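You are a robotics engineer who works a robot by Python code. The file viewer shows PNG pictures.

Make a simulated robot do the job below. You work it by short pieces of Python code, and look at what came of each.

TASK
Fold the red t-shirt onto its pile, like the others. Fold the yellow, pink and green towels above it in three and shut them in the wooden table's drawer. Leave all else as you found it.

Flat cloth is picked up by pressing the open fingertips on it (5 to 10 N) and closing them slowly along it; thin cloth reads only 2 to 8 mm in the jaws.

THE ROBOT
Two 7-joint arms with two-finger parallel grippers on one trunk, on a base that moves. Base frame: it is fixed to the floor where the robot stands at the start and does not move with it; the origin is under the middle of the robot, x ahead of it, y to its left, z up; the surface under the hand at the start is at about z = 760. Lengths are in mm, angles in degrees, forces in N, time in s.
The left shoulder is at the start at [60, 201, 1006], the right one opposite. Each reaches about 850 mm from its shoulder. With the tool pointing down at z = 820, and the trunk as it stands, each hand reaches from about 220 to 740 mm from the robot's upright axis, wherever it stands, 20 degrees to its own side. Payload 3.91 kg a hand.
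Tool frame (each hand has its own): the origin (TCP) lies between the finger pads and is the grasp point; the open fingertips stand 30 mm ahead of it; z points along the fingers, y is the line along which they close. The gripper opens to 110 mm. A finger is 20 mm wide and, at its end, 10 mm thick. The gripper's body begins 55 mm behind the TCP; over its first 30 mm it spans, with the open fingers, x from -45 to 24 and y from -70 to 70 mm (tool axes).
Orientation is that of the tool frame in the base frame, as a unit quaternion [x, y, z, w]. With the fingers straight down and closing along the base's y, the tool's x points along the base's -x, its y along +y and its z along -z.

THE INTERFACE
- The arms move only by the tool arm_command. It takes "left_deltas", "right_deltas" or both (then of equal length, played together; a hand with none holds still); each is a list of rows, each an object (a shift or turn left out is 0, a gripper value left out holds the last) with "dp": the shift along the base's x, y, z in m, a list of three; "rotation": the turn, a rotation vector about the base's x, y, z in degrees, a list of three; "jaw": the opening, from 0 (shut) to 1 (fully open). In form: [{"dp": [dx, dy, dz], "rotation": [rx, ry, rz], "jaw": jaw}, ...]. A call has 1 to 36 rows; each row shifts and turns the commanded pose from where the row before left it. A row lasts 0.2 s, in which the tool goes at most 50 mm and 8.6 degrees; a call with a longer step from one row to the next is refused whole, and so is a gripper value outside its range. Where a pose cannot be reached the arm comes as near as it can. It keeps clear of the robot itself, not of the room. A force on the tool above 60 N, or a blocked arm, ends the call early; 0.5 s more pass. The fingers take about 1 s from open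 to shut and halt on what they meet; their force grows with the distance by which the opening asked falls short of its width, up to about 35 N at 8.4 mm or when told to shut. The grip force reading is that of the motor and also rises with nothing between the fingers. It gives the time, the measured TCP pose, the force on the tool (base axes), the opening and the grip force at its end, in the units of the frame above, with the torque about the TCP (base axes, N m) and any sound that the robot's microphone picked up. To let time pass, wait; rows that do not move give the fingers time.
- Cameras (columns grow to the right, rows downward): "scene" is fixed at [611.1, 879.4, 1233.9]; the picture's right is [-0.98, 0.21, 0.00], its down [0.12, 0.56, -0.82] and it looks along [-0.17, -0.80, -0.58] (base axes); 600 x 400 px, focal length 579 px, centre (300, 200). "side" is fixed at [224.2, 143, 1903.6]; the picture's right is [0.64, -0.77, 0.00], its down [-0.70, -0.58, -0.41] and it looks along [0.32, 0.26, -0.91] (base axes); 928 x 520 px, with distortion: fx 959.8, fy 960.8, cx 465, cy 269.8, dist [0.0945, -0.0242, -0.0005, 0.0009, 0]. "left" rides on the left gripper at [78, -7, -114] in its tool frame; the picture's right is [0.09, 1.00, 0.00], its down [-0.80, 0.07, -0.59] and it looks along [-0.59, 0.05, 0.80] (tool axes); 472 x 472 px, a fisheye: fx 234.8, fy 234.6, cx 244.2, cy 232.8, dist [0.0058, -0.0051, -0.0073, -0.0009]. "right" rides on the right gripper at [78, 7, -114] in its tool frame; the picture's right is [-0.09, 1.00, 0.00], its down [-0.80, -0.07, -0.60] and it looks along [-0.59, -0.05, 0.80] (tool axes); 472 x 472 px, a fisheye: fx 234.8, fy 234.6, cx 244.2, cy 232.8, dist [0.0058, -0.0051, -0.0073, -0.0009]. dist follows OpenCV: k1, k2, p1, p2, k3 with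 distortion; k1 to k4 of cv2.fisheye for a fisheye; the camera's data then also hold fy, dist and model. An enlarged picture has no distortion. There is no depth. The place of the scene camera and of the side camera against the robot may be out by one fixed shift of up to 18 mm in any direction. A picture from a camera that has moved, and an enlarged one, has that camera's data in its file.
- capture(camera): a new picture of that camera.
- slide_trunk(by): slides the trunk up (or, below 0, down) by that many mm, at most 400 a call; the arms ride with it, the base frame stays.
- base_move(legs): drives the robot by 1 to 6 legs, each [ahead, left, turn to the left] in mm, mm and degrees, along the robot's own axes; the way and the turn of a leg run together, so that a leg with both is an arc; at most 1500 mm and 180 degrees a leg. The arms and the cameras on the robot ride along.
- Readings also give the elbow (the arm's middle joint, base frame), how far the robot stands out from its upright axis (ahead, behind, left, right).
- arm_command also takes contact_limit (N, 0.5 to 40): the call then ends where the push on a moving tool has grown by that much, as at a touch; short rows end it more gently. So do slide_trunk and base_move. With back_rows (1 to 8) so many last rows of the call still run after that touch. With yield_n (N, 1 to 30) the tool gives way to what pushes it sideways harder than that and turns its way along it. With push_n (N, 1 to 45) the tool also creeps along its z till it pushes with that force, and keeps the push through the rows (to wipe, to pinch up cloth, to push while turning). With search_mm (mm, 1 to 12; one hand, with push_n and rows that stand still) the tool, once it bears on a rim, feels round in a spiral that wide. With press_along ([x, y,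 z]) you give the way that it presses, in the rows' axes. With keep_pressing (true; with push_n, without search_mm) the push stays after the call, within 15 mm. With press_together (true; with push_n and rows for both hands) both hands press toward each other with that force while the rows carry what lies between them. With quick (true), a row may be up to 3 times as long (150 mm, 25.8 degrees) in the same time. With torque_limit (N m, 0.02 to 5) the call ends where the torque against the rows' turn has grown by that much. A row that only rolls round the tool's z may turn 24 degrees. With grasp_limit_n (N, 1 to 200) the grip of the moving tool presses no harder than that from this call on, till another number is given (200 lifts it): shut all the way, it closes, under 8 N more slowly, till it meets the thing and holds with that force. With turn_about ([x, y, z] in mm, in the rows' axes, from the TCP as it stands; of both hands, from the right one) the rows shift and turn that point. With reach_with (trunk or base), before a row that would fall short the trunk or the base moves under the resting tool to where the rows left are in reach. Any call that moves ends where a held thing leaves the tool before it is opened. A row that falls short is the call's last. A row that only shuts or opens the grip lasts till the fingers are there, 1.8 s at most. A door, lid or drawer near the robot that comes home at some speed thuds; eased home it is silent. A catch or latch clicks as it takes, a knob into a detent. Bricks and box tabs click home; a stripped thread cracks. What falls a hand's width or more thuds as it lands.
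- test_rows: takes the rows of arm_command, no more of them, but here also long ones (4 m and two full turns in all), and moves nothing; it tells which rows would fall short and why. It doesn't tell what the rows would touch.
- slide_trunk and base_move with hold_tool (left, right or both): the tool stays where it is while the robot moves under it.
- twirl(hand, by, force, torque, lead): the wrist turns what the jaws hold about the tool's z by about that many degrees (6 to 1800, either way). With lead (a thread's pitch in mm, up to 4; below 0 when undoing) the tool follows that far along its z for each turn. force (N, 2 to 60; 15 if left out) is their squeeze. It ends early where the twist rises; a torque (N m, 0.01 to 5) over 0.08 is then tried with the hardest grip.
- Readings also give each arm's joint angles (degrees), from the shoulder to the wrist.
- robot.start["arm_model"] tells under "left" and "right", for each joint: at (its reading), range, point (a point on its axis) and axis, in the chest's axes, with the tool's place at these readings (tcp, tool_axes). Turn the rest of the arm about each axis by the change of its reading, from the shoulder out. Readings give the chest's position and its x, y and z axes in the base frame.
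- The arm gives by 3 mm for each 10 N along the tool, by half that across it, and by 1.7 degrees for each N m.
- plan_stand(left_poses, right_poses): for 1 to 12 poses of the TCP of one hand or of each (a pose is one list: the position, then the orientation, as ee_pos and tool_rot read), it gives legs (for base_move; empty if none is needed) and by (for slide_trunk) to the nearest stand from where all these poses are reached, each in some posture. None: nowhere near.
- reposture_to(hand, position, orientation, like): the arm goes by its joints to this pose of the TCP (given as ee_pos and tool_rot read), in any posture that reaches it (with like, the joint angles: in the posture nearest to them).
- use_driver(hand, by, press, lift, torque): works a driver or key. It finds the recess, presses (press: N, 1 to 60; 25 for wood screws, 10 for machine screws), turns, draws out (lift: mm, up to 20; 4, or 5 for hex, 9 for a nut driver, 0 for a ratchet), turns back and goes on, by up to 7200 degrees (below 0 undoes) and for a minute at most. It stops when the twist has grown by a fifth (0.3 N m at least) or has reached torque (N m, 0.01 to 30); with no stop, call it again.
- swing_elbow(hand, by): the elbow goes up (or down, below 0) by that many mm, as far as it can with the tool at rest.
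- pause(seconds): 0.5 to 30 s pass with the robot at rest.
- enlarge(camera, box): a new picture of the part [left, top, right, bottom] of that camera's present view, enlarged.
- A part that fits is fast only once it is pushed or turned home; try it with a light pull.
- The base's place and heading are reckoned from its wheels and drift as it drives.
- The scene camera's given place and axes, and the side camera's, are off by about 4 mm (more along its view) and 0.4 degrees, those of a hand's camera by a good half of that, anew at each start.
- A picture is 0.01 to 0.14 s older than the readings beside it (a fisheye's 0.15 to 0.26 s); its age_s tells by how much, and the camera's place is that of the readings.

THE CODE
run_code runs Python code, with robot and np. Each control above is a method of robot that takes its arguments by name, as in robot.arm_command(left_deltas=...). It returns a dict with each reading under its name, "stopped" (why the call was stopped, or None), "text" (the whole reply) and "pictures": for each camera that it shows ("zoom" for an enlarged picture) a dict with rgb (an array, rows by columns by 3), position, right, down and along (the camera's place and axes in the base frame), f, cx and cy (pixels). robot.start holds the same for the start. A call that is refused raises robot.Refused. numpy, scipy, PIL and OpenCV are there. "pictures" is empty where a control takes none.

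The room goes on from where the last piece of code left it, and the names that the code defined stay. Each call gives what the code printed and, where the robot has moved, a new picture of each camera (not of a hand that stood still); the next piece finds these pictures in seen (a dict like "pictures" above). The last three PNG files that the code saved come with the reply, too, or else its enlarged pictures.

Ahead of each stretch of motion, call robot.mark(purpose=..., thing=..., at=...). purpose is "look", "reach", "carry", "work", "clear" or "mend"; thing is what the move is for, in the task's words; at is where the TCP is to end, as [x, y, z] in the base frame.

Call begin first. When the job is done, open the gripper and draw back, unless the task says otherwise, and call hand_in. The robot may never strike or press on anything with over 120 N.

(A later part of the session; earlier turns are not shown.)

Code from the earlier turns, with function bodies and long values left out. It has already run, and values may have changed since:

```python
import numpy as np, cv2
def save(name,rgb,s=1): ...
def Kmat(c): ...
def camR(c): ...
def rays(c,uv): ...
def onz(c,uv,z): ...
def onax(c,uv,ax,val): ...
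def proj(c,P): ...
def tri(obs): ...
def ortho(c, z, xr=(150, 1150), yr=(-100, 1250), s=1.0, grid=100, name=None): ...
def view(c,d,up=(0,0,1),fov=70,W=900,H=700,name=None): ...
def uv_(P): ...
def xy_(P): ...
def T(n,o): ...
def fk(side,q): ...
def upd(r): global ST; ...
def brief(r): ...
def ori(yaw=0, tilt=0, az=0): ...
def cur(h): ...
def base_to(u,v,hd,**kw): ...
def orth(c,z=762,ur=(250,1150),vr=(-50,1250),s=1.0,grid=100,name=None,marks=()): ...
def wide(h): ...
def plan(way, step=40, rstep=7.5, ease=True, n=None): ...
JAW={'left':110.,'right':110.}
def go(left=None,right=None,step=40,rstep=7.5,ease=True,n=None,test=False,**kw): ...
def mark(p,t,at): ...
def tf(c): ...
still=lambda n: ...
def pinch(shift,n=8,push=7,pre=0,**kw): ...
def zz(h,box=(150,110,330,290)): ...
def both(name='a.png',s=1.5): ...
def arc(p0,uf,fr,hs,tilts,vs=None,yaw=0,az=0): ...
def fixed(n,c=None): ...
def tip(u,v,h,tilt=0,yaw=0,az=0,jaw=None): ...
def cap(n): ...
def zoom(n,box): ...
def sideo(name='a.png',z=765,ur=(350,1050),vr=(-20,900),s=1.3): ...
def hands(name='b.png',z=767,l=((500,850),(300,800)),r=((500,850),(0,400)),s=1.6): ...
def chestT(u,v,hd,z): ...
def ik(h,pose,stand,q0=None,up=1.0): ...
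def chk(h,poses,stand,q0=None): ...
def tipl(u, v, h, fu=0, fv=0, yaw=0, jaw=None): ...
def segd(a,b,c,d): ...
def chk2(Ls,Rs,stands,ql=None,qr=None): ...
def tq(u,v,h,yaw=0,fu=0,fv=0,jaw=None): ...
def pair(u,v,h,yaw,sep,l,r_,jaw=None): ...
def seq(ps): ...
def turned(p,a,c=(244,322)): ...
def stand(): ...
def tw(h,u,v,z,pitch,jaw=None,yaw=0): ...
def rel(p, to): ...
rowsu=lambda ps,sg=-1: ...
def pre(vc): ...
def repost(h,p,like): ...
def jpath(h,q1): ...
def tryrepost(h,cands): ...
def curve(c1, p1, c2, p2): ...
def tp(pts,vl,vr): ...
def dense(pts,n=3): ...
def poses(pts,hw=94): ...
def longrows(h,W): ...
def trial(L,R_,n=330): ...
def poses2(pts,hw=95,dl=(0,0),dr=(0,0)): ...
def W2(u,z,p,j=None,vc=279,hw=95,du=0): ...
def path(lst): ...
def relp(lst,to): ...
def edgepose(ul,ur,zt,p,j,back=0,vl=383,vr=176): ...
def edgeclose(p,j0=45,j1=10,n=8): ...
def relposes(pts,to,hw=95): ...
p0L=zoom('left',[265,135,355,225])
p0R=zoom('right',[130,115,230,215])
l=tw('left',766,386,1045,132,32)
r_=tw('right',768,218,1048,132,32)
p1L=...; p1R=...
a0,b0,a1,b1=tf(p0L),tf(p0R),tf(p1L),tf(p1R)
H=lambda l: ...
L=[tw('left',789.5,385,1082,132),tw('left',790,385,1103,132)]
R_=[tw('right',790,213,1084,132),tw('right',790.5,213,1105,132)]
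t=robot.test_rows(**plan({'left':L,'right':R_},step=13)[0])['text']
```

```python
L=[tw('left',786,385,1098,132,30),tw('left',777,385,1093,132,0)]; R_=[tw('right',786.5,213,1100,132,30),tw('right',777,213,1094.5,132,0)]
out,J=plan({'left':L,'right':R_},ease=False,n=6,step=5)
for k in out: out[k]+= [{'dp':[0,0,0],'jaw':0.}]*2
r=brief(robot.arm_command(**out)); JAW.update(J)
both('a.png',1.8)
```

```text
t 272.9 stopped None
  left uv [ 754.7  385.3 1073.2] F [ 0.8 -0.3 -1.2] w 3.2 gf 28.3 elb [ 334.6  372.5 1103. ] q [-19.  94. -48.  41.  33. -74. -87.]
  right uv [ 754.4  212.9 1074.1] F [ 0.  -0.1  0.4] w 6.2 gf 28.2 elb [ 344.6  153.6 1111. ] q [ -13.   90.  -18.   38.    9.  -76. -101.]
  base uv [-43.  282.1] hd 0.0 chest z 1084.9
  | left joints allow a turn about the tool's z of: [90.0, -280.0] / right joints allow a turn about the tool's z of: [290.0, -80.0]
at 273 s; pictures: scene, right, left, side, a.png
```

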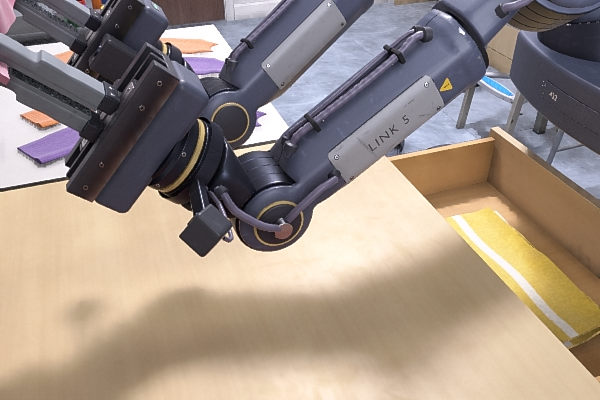

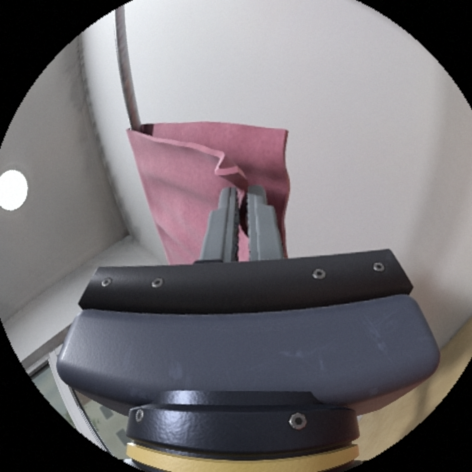

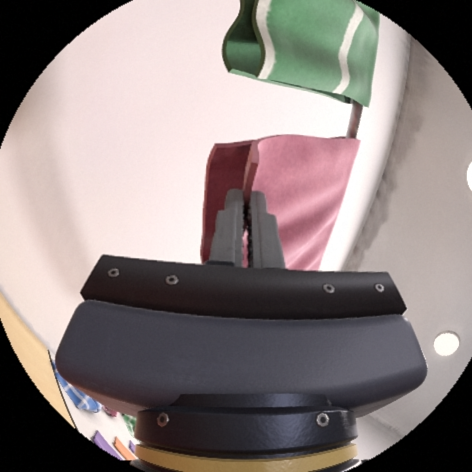

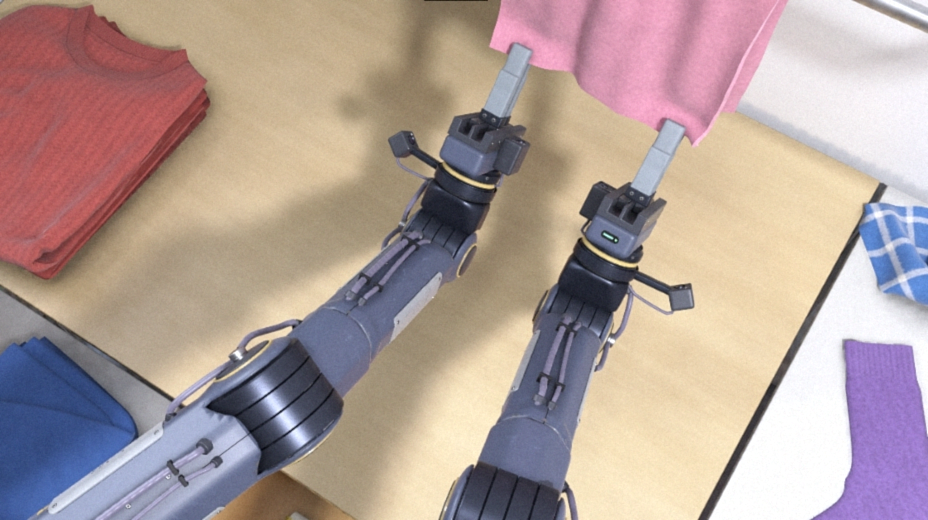

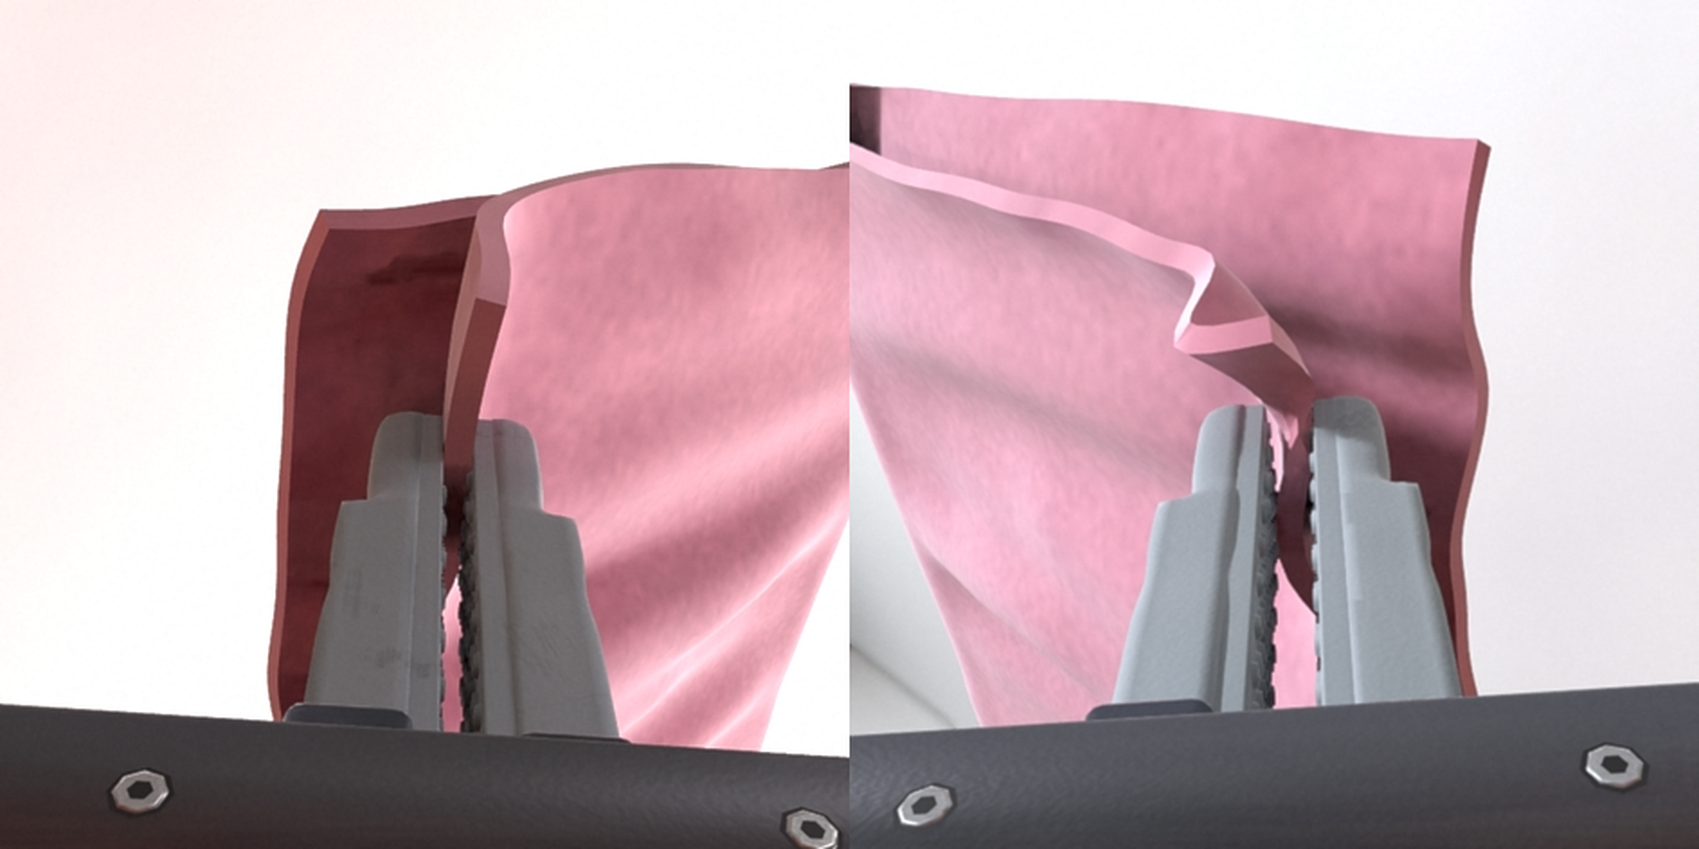

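```python
pull=[(742,299,1180,102,-12,12),(710,299,1265,70,-15,15),(605,299,1375,62,-6,6),(470,297,1435,62)]
L,R_=poses(pull,87.5)
rest=poses([(645,281,1250,51),(445,281,1042,28),(302,279,903,2),(433,279,779,-43),(618,279,766,-4),(484,279,884,6),(340,279,785,41)],88)
print(trial(L+rest[0],R_+rest[1]))
t=robot.test_rows(**plan({'left':L,'right':R_},step=38)[0])['text']; print(t)
if 'every row' in t:
    mark('carry','pink towel',L[-1][0])
    r=go(L,R_,step=38)
    save('a.png',np.hstack([cap('left')['rgb'],cap('right')['rgb']]),1.5)
```

```text
every row is in reach
every row is in reach
t 278.6 stopped None
  left uv [ 443.7  385.2 1449.4] F [ 2.3 -1.5 -0.2] w 2.8 gf 27.4 elb [  45.5  567.7 1412. ] q [-50.   8.  -5.  71. -54.  66. -51.]
  right uv [ 444.   209.2 1449.5] F [ 0.1  0.  -0.3] w 2.8 gf 35.2 elb [  26.6   44.  1421. ] q [-82.  14. -44.  69. -42.  62. -53.]
  base uv [-42.9 282.1] hd 0.0 chest z 1085.2
  | left joints allow a turn about the tool's z of: [120.0, -220.0] / right joints allow a turn about the tool's z of: [270.0, -120.0]
at 279 s; pictures: scene, right, left, side, a.png
```

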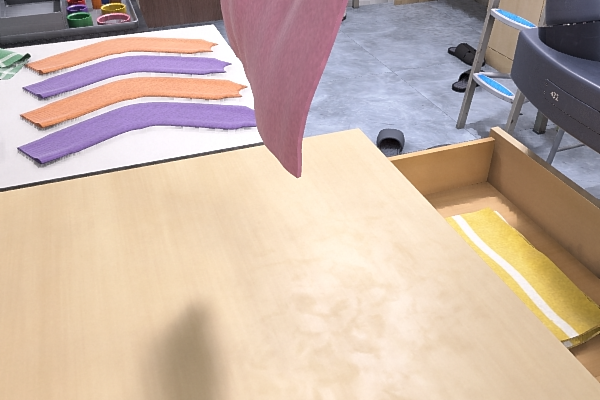

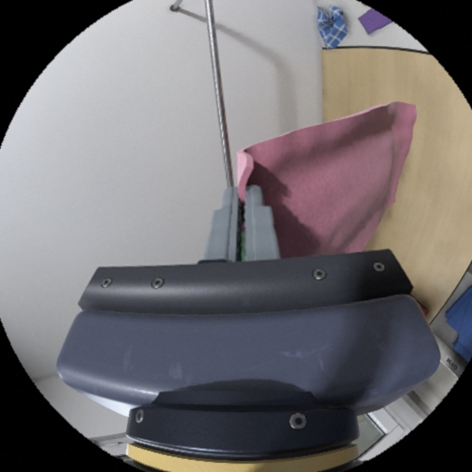

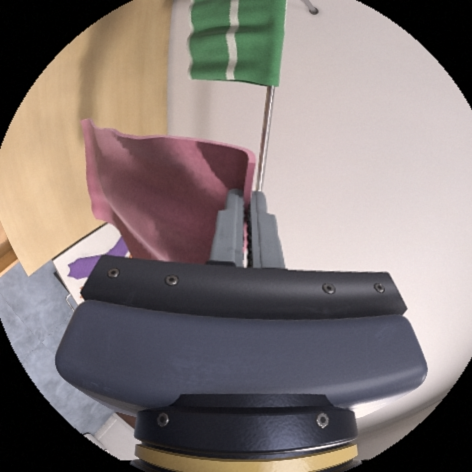

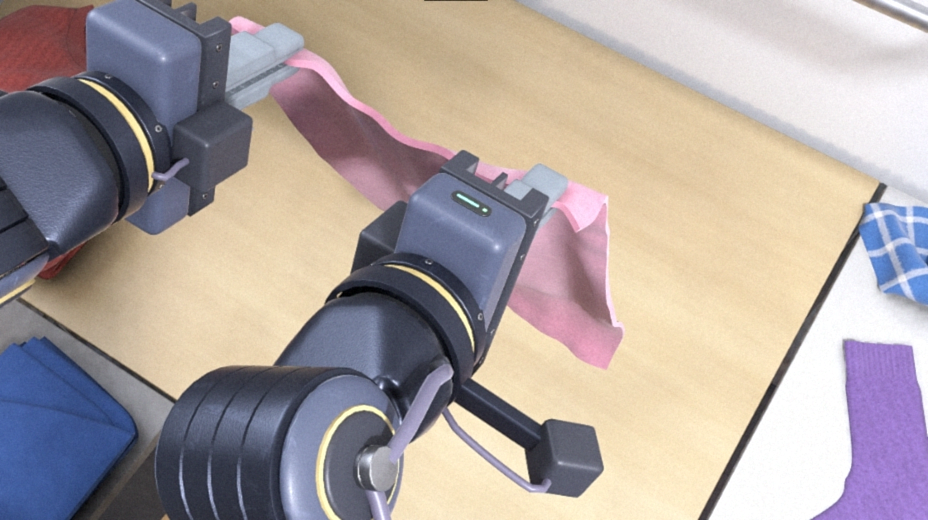

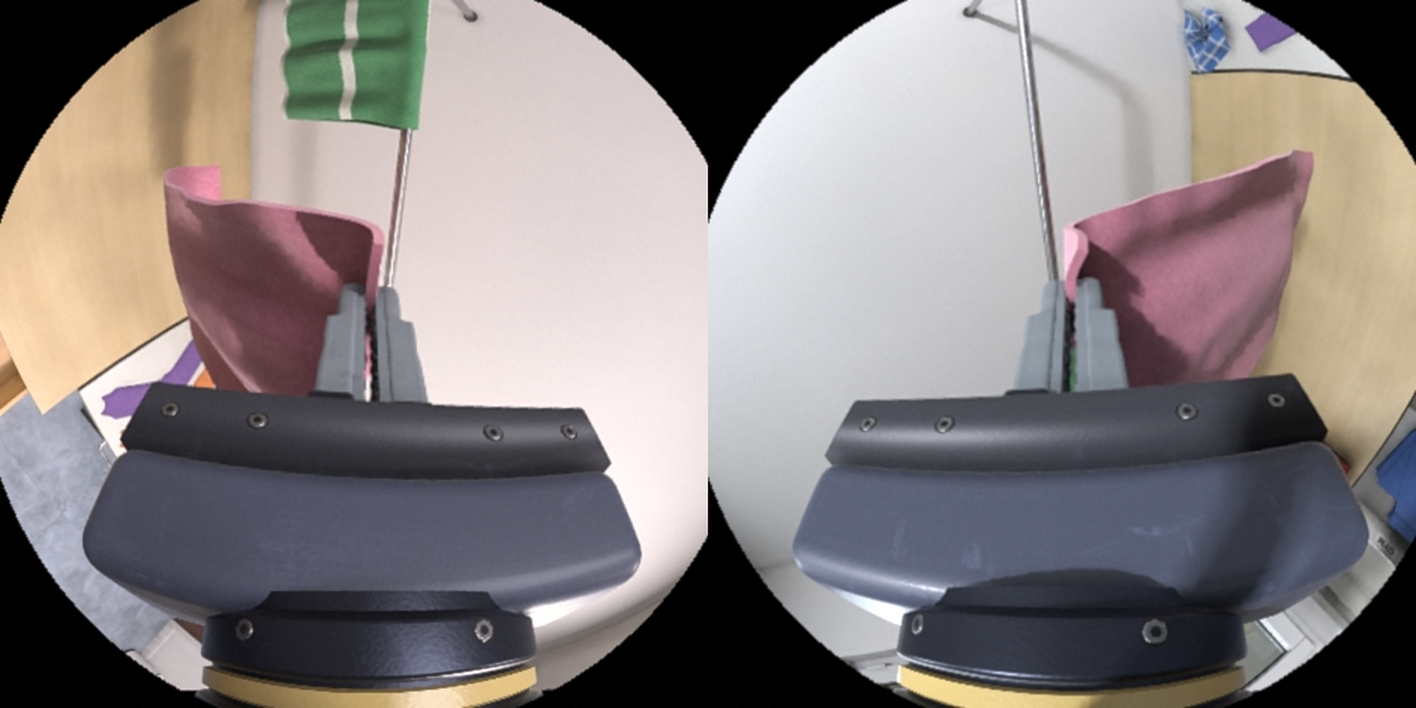

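```python
K=dict(vc=281,hw=89)
L,R_=path([(648,1258,51,None,K)])
mark('carry','pink towel',L[-1][0])
r=go(L,R_,n=12,ease=False)
r=brief(robot.pause(seconds=4))
both('a.png',1.8)
f=[]
for i in range(1): f.append(cap('scene')['rgb'])
save('b.png',f[0],2)
```

```text
t 281.5 stopped None
  left uv [ 624.4  369.3 1276.1] F [ 1.9 -1.5 -0.1] w 2.8 gf 27.5 elb [ 173.9  490.3 1384. ] q [-31.  33. -10.  61. -38.  48. -58.]
  right uv [ 624.8  191.8 1276. ] F [-0.1 -0.1 -0.3] w 2.8 gf 35.0 elb [ 158.7  117.3 1389. ] q [-44.  36. -34.  61. -16.  44. -70.]
  base uv [-42.9 282.1] hd 0.0 chest z 1084.9
  | left joints allow a turn about the tool's z of: [120.0, -270.0] / right joints allow a turn about the tool's z of: [280.0, -110.0]
t 285.5 stopped None
  left uv [ 624.1  369.4 1276.3] F [ 2.1 -1.2  0. ] w 2.8 gf 27.0 elb [ 173.9  490.3 1384. ] q [-31.  33. -10.  61. -38.  48. -58.]
  right uv [ 624.6  191.8 1276.1] F [ 0.  -0.1 -0.4] w 2.8 gf 35.4 elb [ 159.7  117.2 1389. ] q [-44.  36. -34.  61. -16.  44. -70.]
  base uv [-43.  282.1] hd 0.0 chest z 1084.9
at 286 s; pictures: scene, right, left, side, a.png, b.png
```

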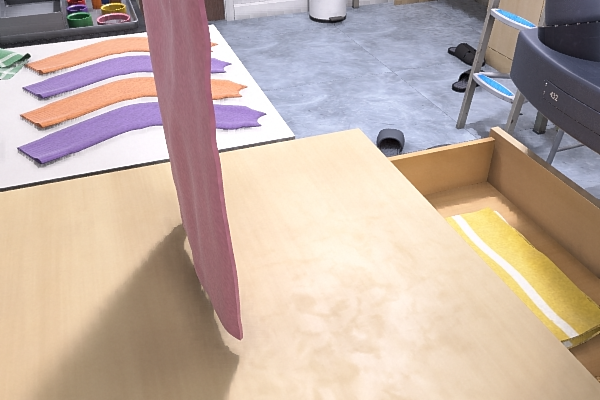

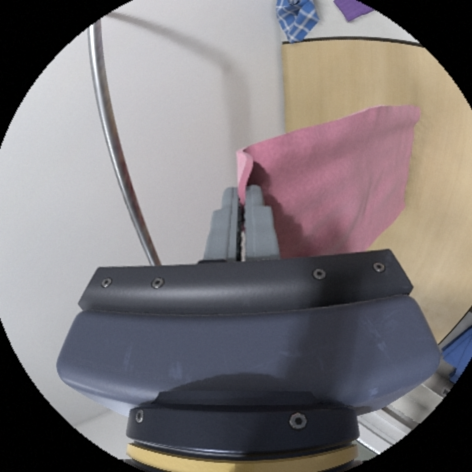

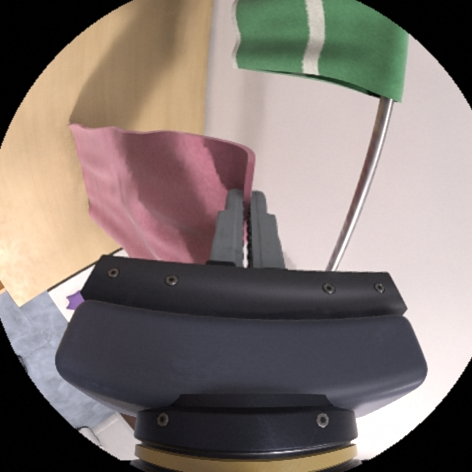

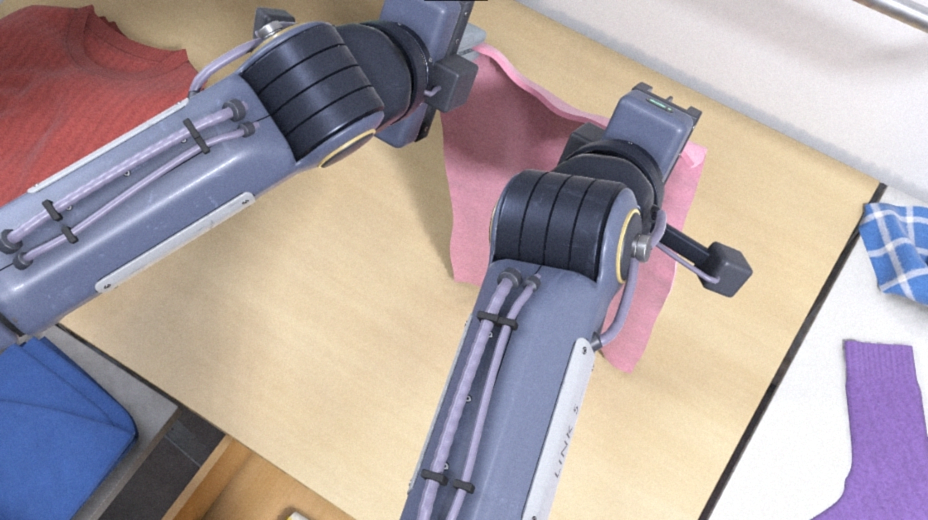

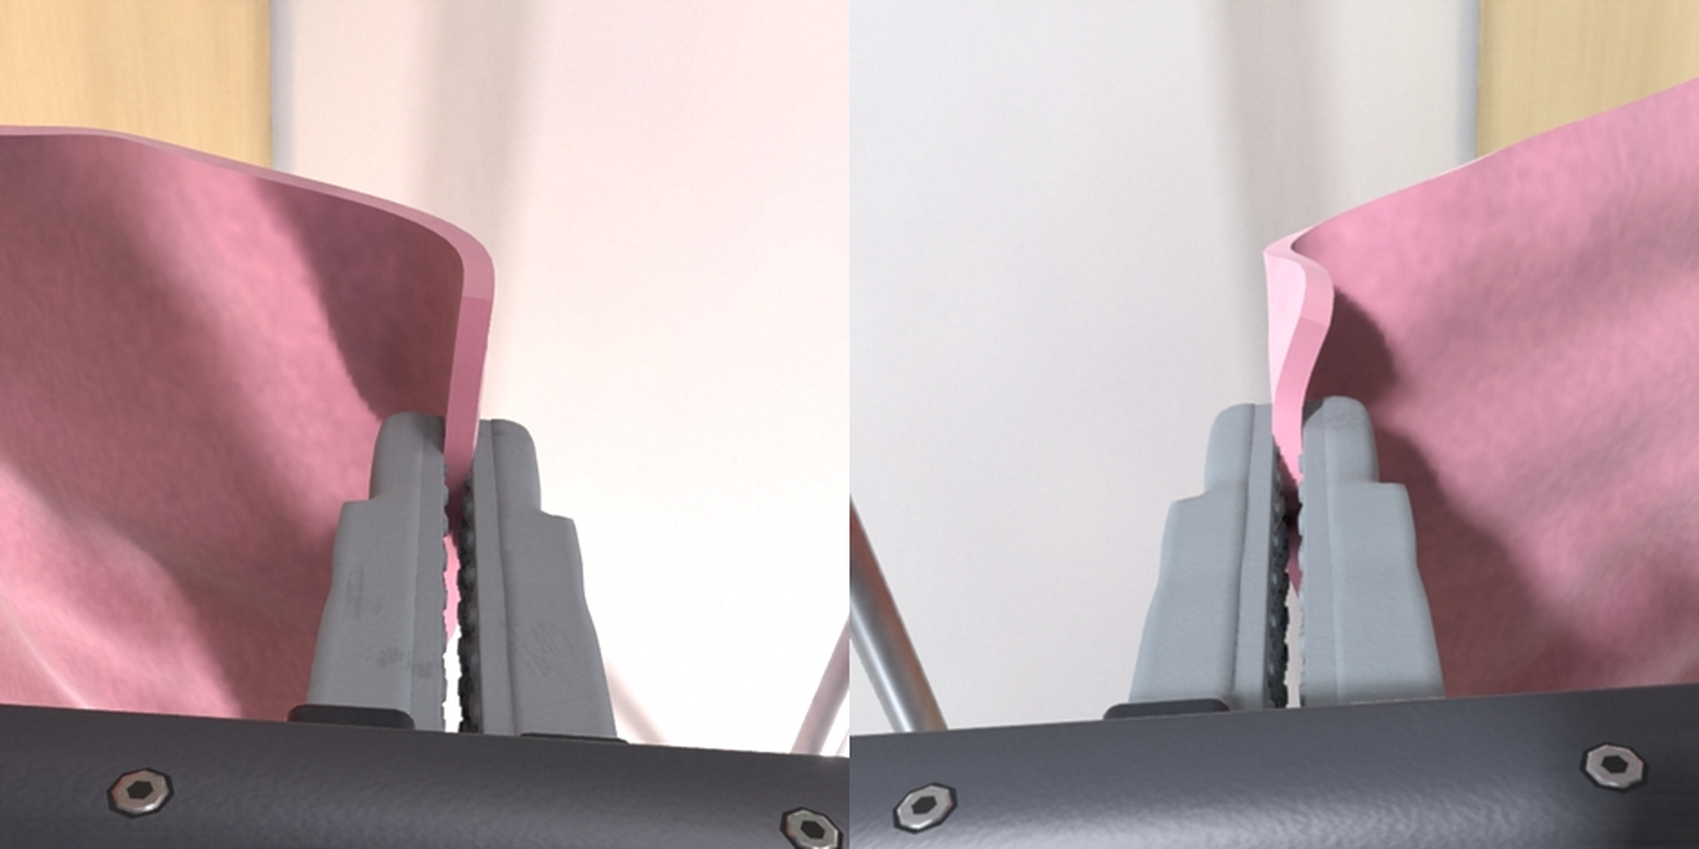

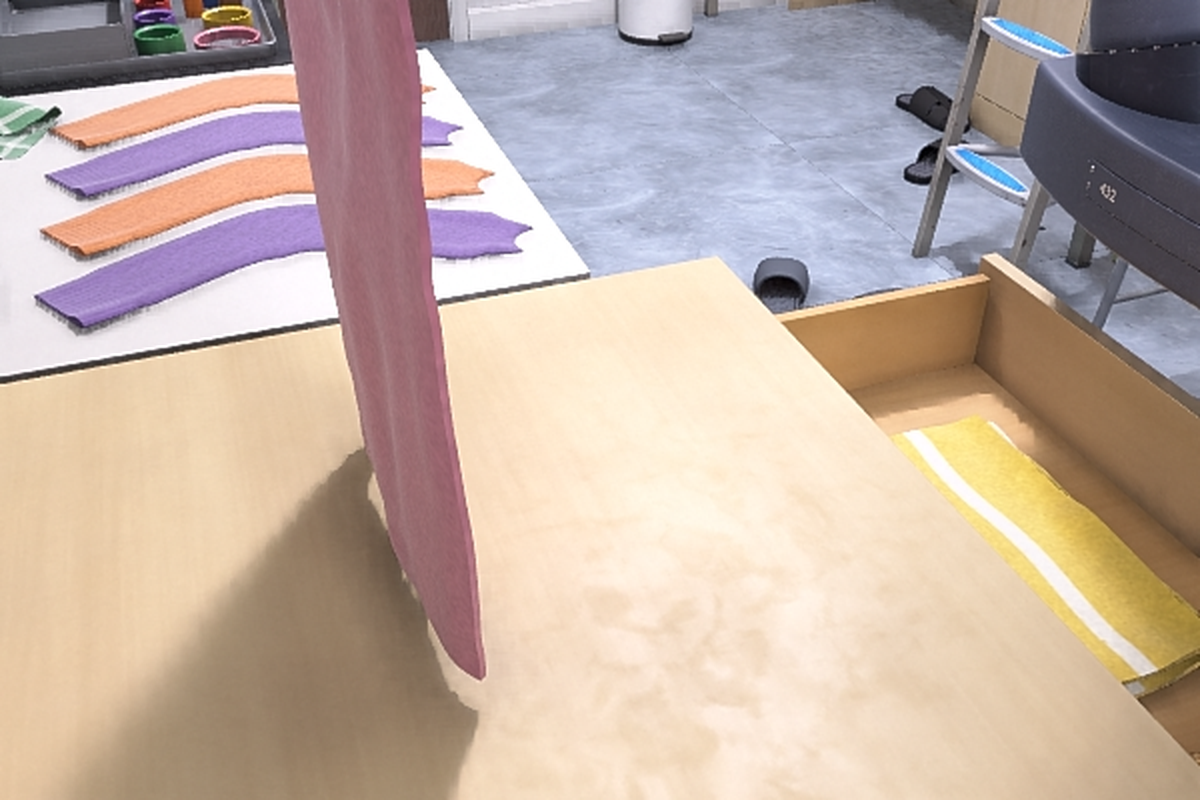

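```python
cC=zoom('scene',[130,200,330,380]); cL=zoom('left',[45,105,145,245]); cR=zoom('right',[350,85,450,225])
save('a.png',cC['rgb'],2); save('b.png',np.hstack([cL['rgb'],cR['rgb']]),1.8)
```

```text
at 286 s; pictures: a.png, b.png
```

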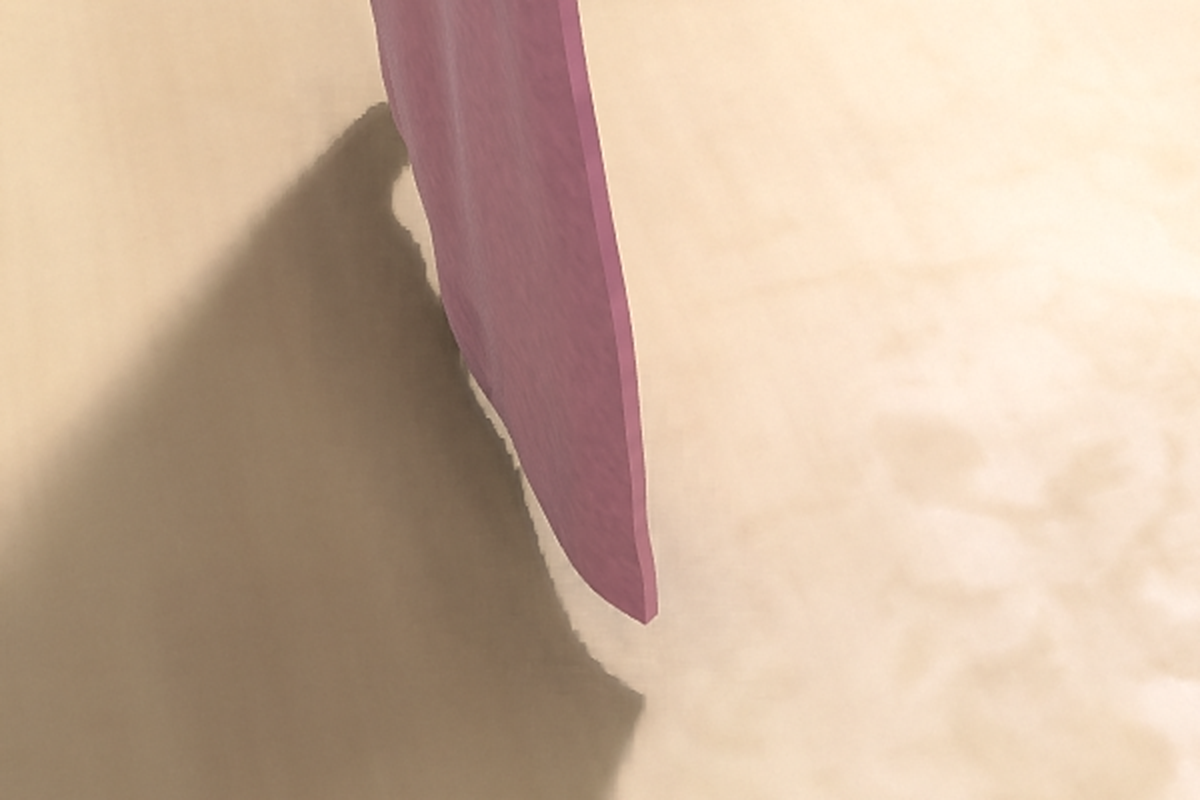

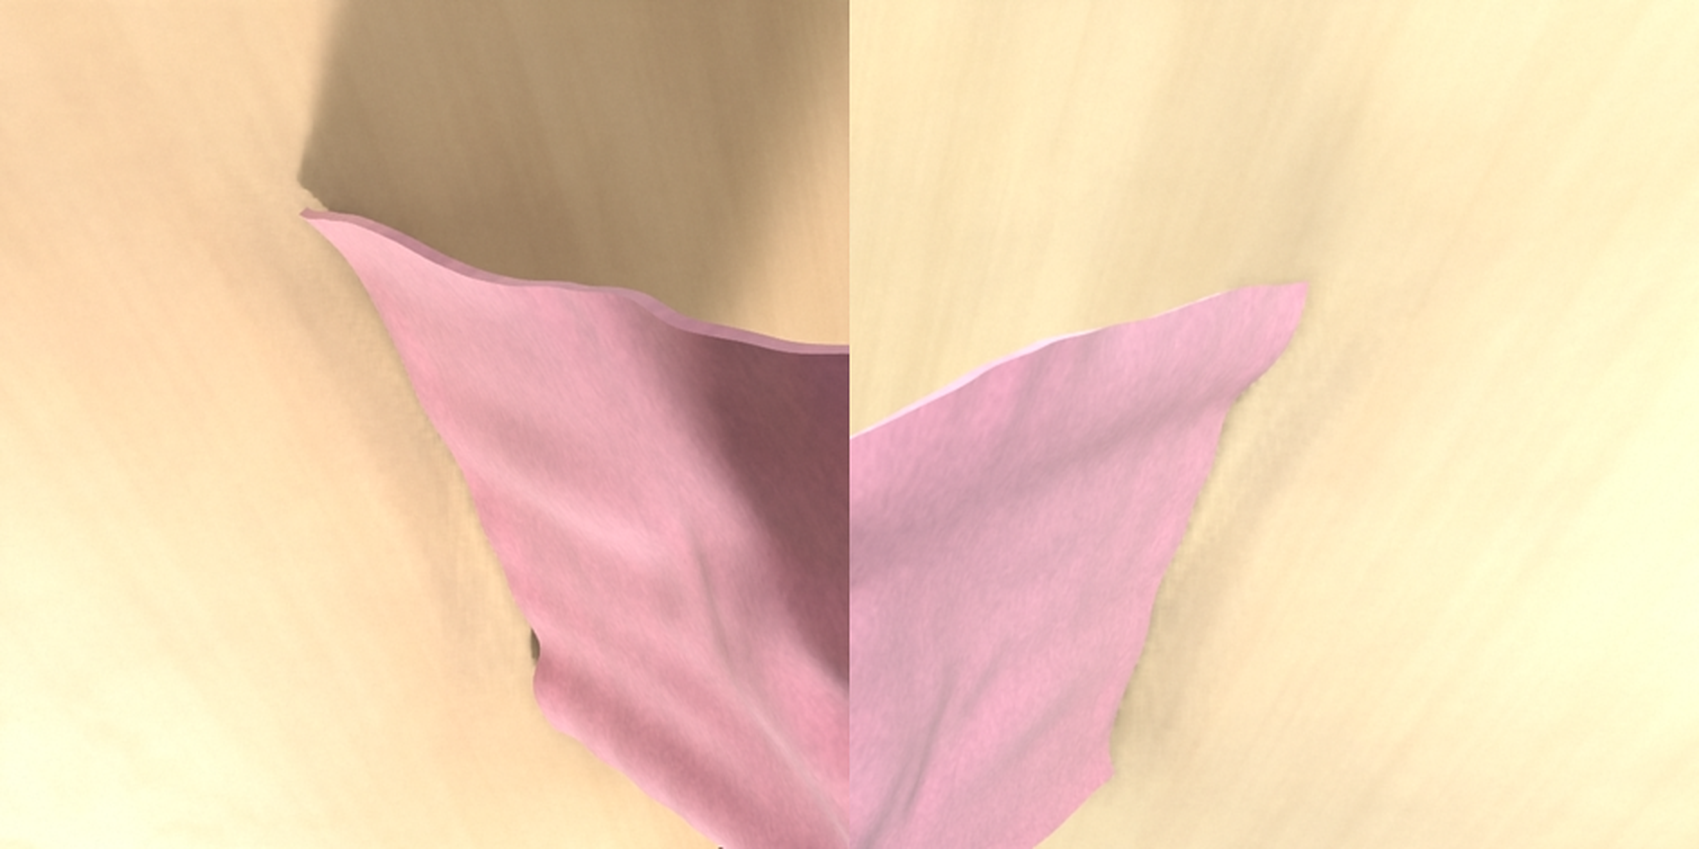

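```python
a,b,c=tf(cL),tf(cR),tf(cC)
print('BL',tri([(a,(301/1.8,214/1.8)),(b,((1113-849.6)/1.8,773/1.8))]),tri([(a,(301/1.8,214/1.8)),(c,(650/2,620/2))]))
print('BR',tri([(a,(553/1.8,727/1.8)),(b,((1308-849.6)/1.8,282/1.8))]))
print('shadow L',onz(a,[(299/1.8,180/1.8)],760),onz(c,[(644/2,696/2)],760),'R',onz(c,[(385/2,101/2)],760))
for z in(765,775,785): print(z,onz(a,[(301/1.8,214/1.8)],z),onz(c,[(650/2,620/2)],z),onz(b,[((1308-849.6)/1.8,282/1.8)],z))
```

```text
BL (array([629.9, 383.5, 782.6]), [1.9, 1.9]) (array([636.1, 380.8, 754.6]), [1.0, 1.0])
BR (array([638.3, 138.3, 790.7]), [1.8, 1.8])
shadow L [[640.2 392.9 760. ]] [[643.2 407.5 760. ]] R [[660.2 163.1 760. ]]
765 [[635.1 381.5 765. ]] [[637.  390.4 765. ]] [[641.4 139.4 765. ]]
775 [[633.3 382.6 775. ]] [[638.6 399.  775. ]] [[639.5 139.  775. ]]
785 [[631.5 383.8 785. ]] [[640.3 407.7 785. ]] [[637.5 138.5 785. ]]
at 286 s; pictures: none, as the robot has not moved
```

```python
robot.pause(seconds=3)
f=[zoom('scene',[150,250,300,380])]
for i in range(2):
    robot.pause(seconds=0.5); f.append(zoom('scene',[150,250,300,380]))
save('a.png',np.hstack([x['rgb'] for x in f]),1); cC=f[0]
print(onz(tf(cC),[(0,200),(300,200),(599,200)],775))
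```

```text
[[744.9 325.6 775. ]
 [646.4 360.4 775. ]
 [548.2 395.  775. ]]
at 290 s; pictures: scene, side, a.png
```

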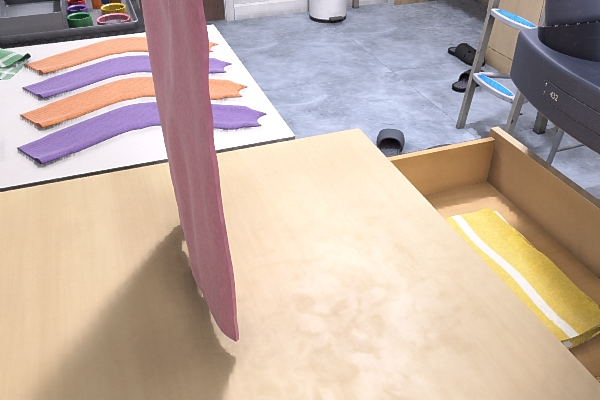

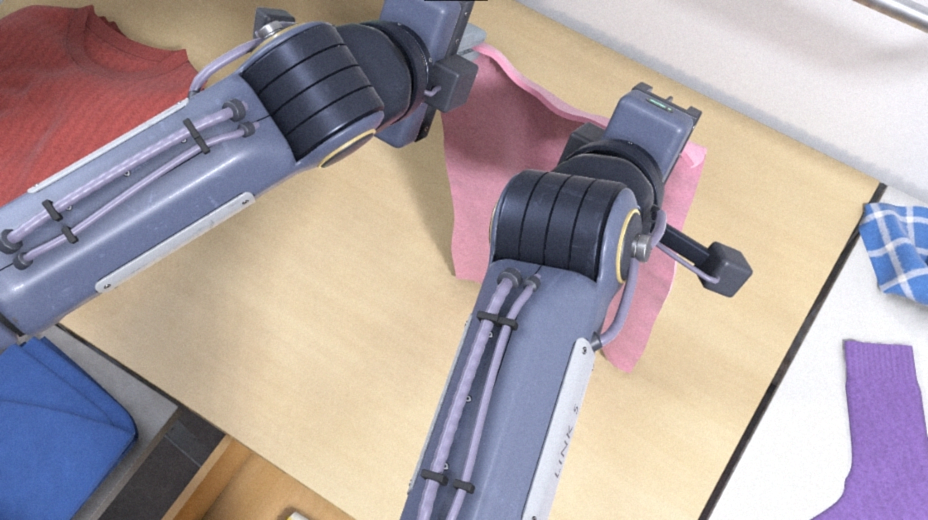

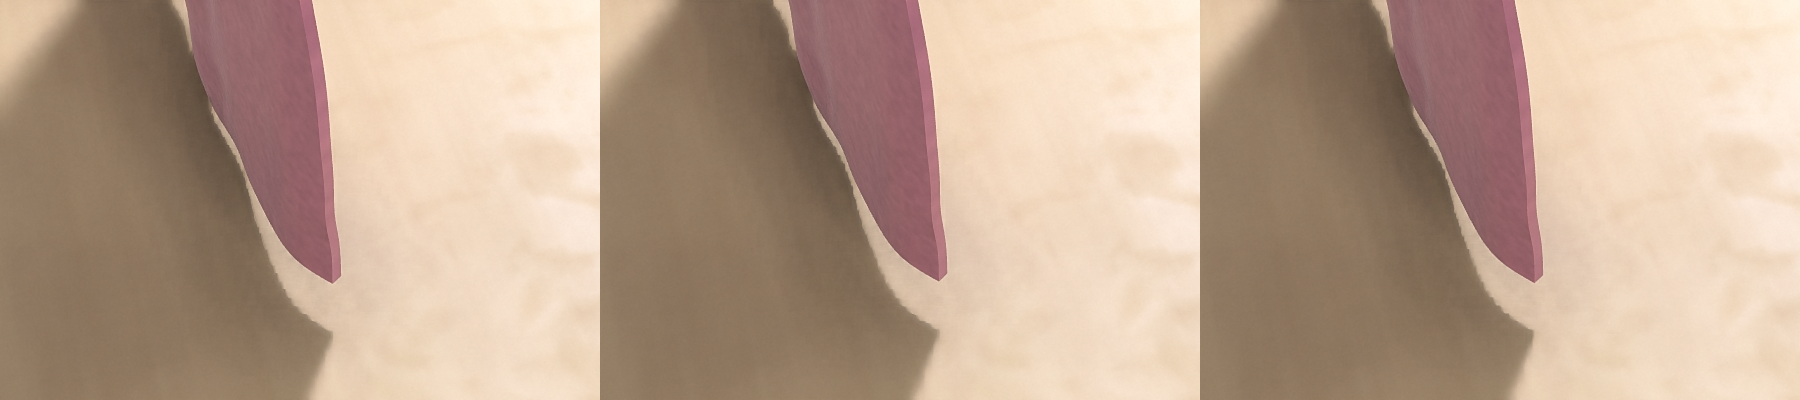

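```python
def pathz(lst,vc,hw,dz=0,du=0):
    return [tw('left',x[0]+du/2,vc+hw,x[1]+dz/2,x[2],*x[3:4]) for x in lst],[tw('right',x[0]-du/2,vc-hw,x[1]-dz/2,x[2],*x[3:4]) for x in lst]
A=pathz([(640,1260,51),(627,1254,51),(606,1240,50)],282,89,dz=7); B=pathz([(545,1171,42),(445,1069,28)],280,89,dz=7)
L,R_=A[0]+B[0],A[1]+B[1]
t=robot.test_rows(**plan({'left':L,'right':R_},step=20)[0])['text']; print(t)
mark('work','pink towel',L[-1][0])
r=go([L[0]],[R_[0]],n=5,ease=False)
r=go(L[1:],R_[1:],step=20)
hands('b.png',z=764,l=((280,720),(100,460)),r=((280,720),(100,460)),s=1.8)
save('c.png',orth(cap('scene'),z=764,ur=(280,720),vr=(100,460),s=1.8,grid=50),1)
```

```text
every row is in reach
t 291.2 stopped None
  left uv [ 616.8  371.3 1282.5] F [ 2.3 -1.5  0.2] w 2.8 gf 27.0 elb [ 169.2  492.9 1386. ] q [-32.  32. -10.  61. -38.  49. -58.]
  right uv [ 616.   192.8 1275.9] F [-0.1  0.1 -0.8] w 2.8 gf 35.1 elb [ 151.4  115.2 1393. ] q [-45.  35. -35.  63. -17.  43. -69.]
  base uv [-43.  282.1] hd 0.0 chest z 1084.9
  | left joints allow a turn about the tool's z of: [120.0, -270.0] / right joints allow a turn about the tool's z of: [280.0, -110.0]
t 294.9 stopped None
  left uv [ 430.1  369.  1099.1] F [ 1.5 -0.8  0.6] w 2.8 gf 27.2 elb [  99.7  533.8 1408. ] q [-38.  18. -11. 107. -39.  44. -41.]
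  right uv [ 430.7  191.3 1091.9] F [ 0.1  0.  -0.2] w 2.8 gf 35.0 elb [  77.6   81.  1417. ] q [-61.  22. -41. 108. -22.  38. -55.]
  base uv [-43.  282.1] hd 0.0 chest z 1084.4
  | left joints allow a turn about the tool's z of: [140.0, -290.0] / right joints allow a turn about the tool's z of: [300.0, -130.0]
at 296 s; pictures: scene, right, left, side, b.png, c.png
```

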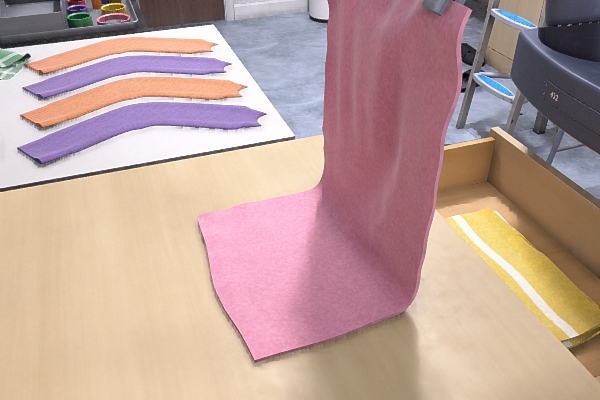

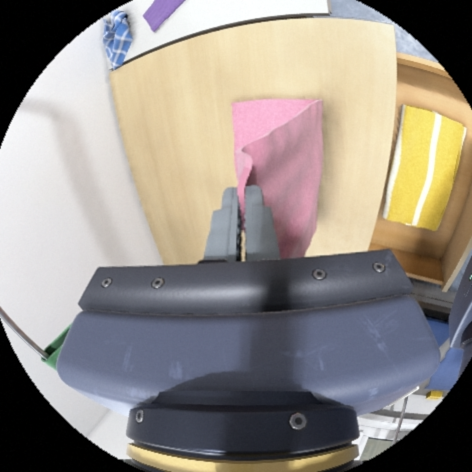

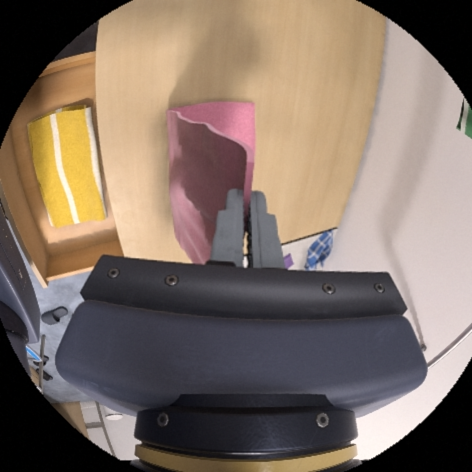

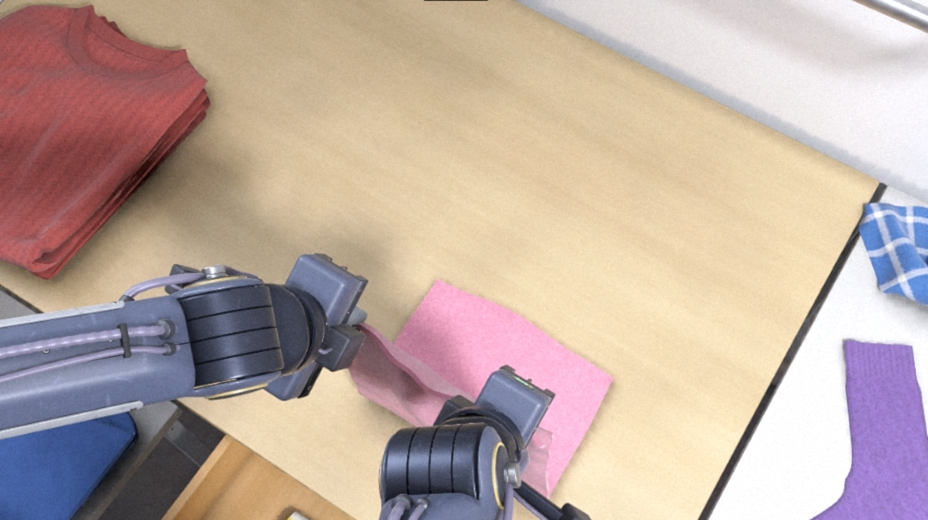

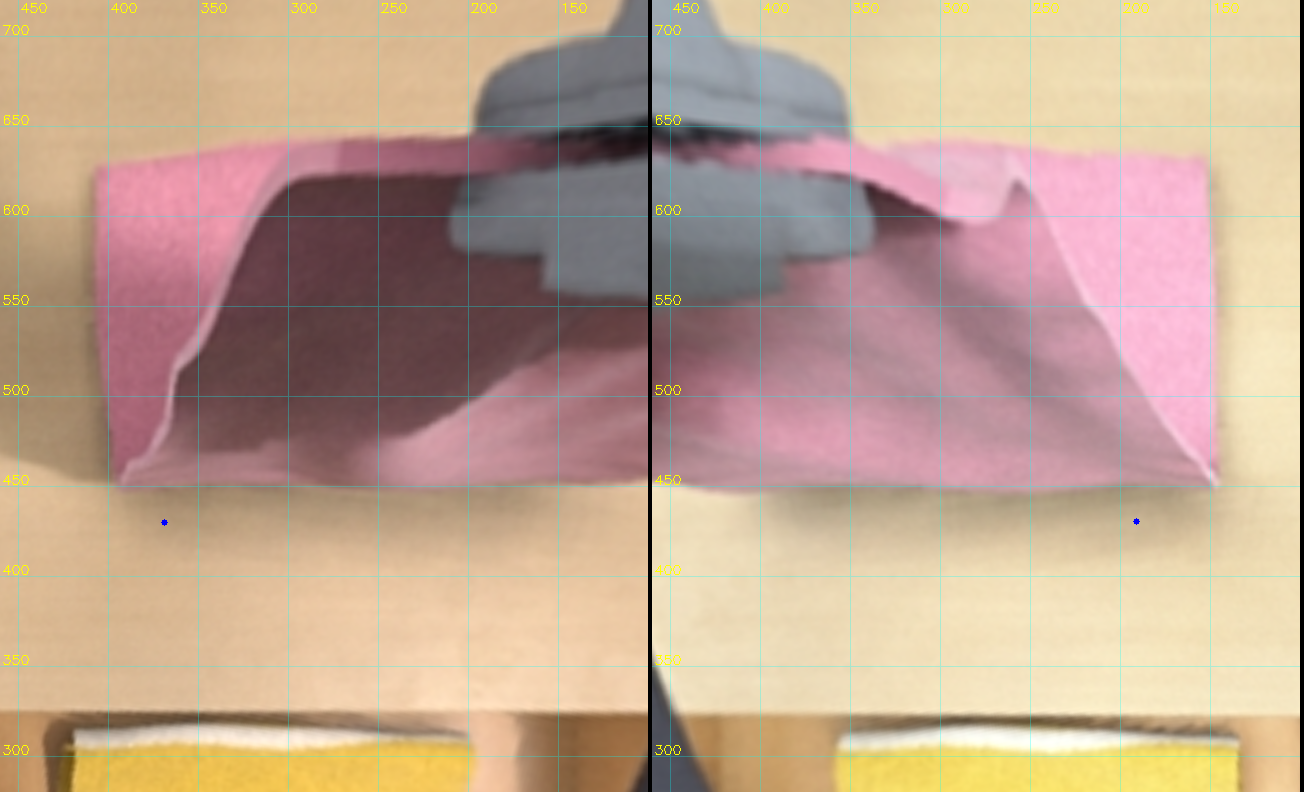

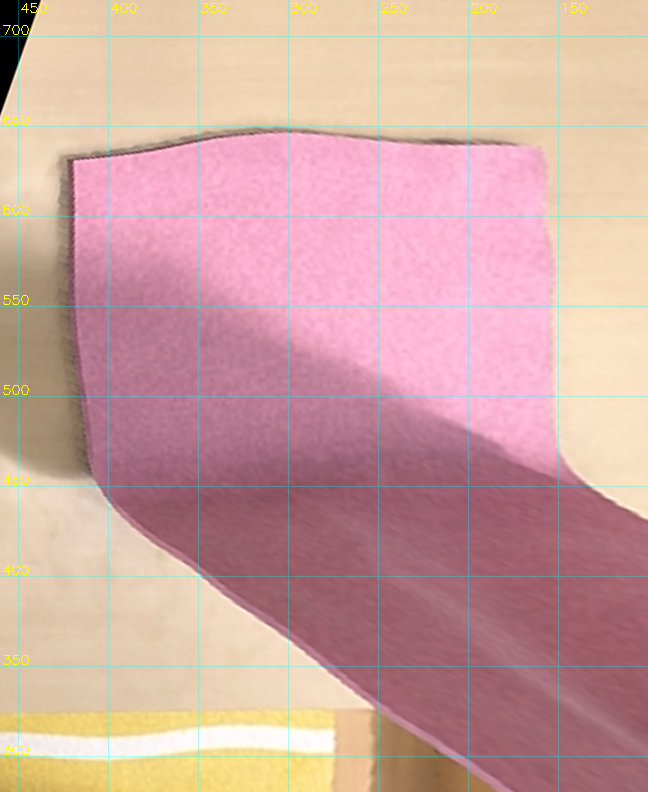

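```python
def pz(*items):
    L=[];R_=[]
    for x,vc,dz,du in items:
        a_,b_=pathz([x],vc,89,dz,du); L+=a_; R_+=b_
    return L,R_
L,R_=pz(((370,990,16),275,6,-1),((294,912,2),271,6,-3),((293,892,-8),271,6,-3),((348,838,-26),272,4,-1),((402,792,-41),273,1,1))
t=robot.test_rows(**plan({'left':L,'right':R_},step=26)[0])['text']; print(t)
if 'every row' in t:
    mark('work','pink towel',L[-1][0])
    r=go(L,R_,step=26)
    hands('a.png',z=766,l=((250,600),(200,500)),r=((250,600),(60,360)),s=2.2)
    cC=zoom('scene',[180,130,560,400]); save('b.png',cC['rgb'],2)
```

```text
every row is in reach
t 300.8 stopped None
  left uv [422.3 362.4 815.4] F [-1.5  1.7  0.2] w 2.8 gf 27.2 elb [ 341.5  468.4 1174. ] q [ -8.  77.   0.  60. -10.  88. -70.]
  right uv [421.9 183.8 814.1] F [ 0.  -0.2  0.2] w 2.8 gf 34.6 elb [ 334.1  133.7 1184. ] q [-15.  77. -17.  61.   4.  87. -81.]
  base uv [-43.  282.1] hd 0.0 chest z 1085.0
  | left joints allow a turn about the tool's z of: [120.0, -270.0] / right joints allow a turn about the tool's z of: [280.0, -120.0]
at 301 s; pictures: scene, right, left, side, a.png, b.png
```

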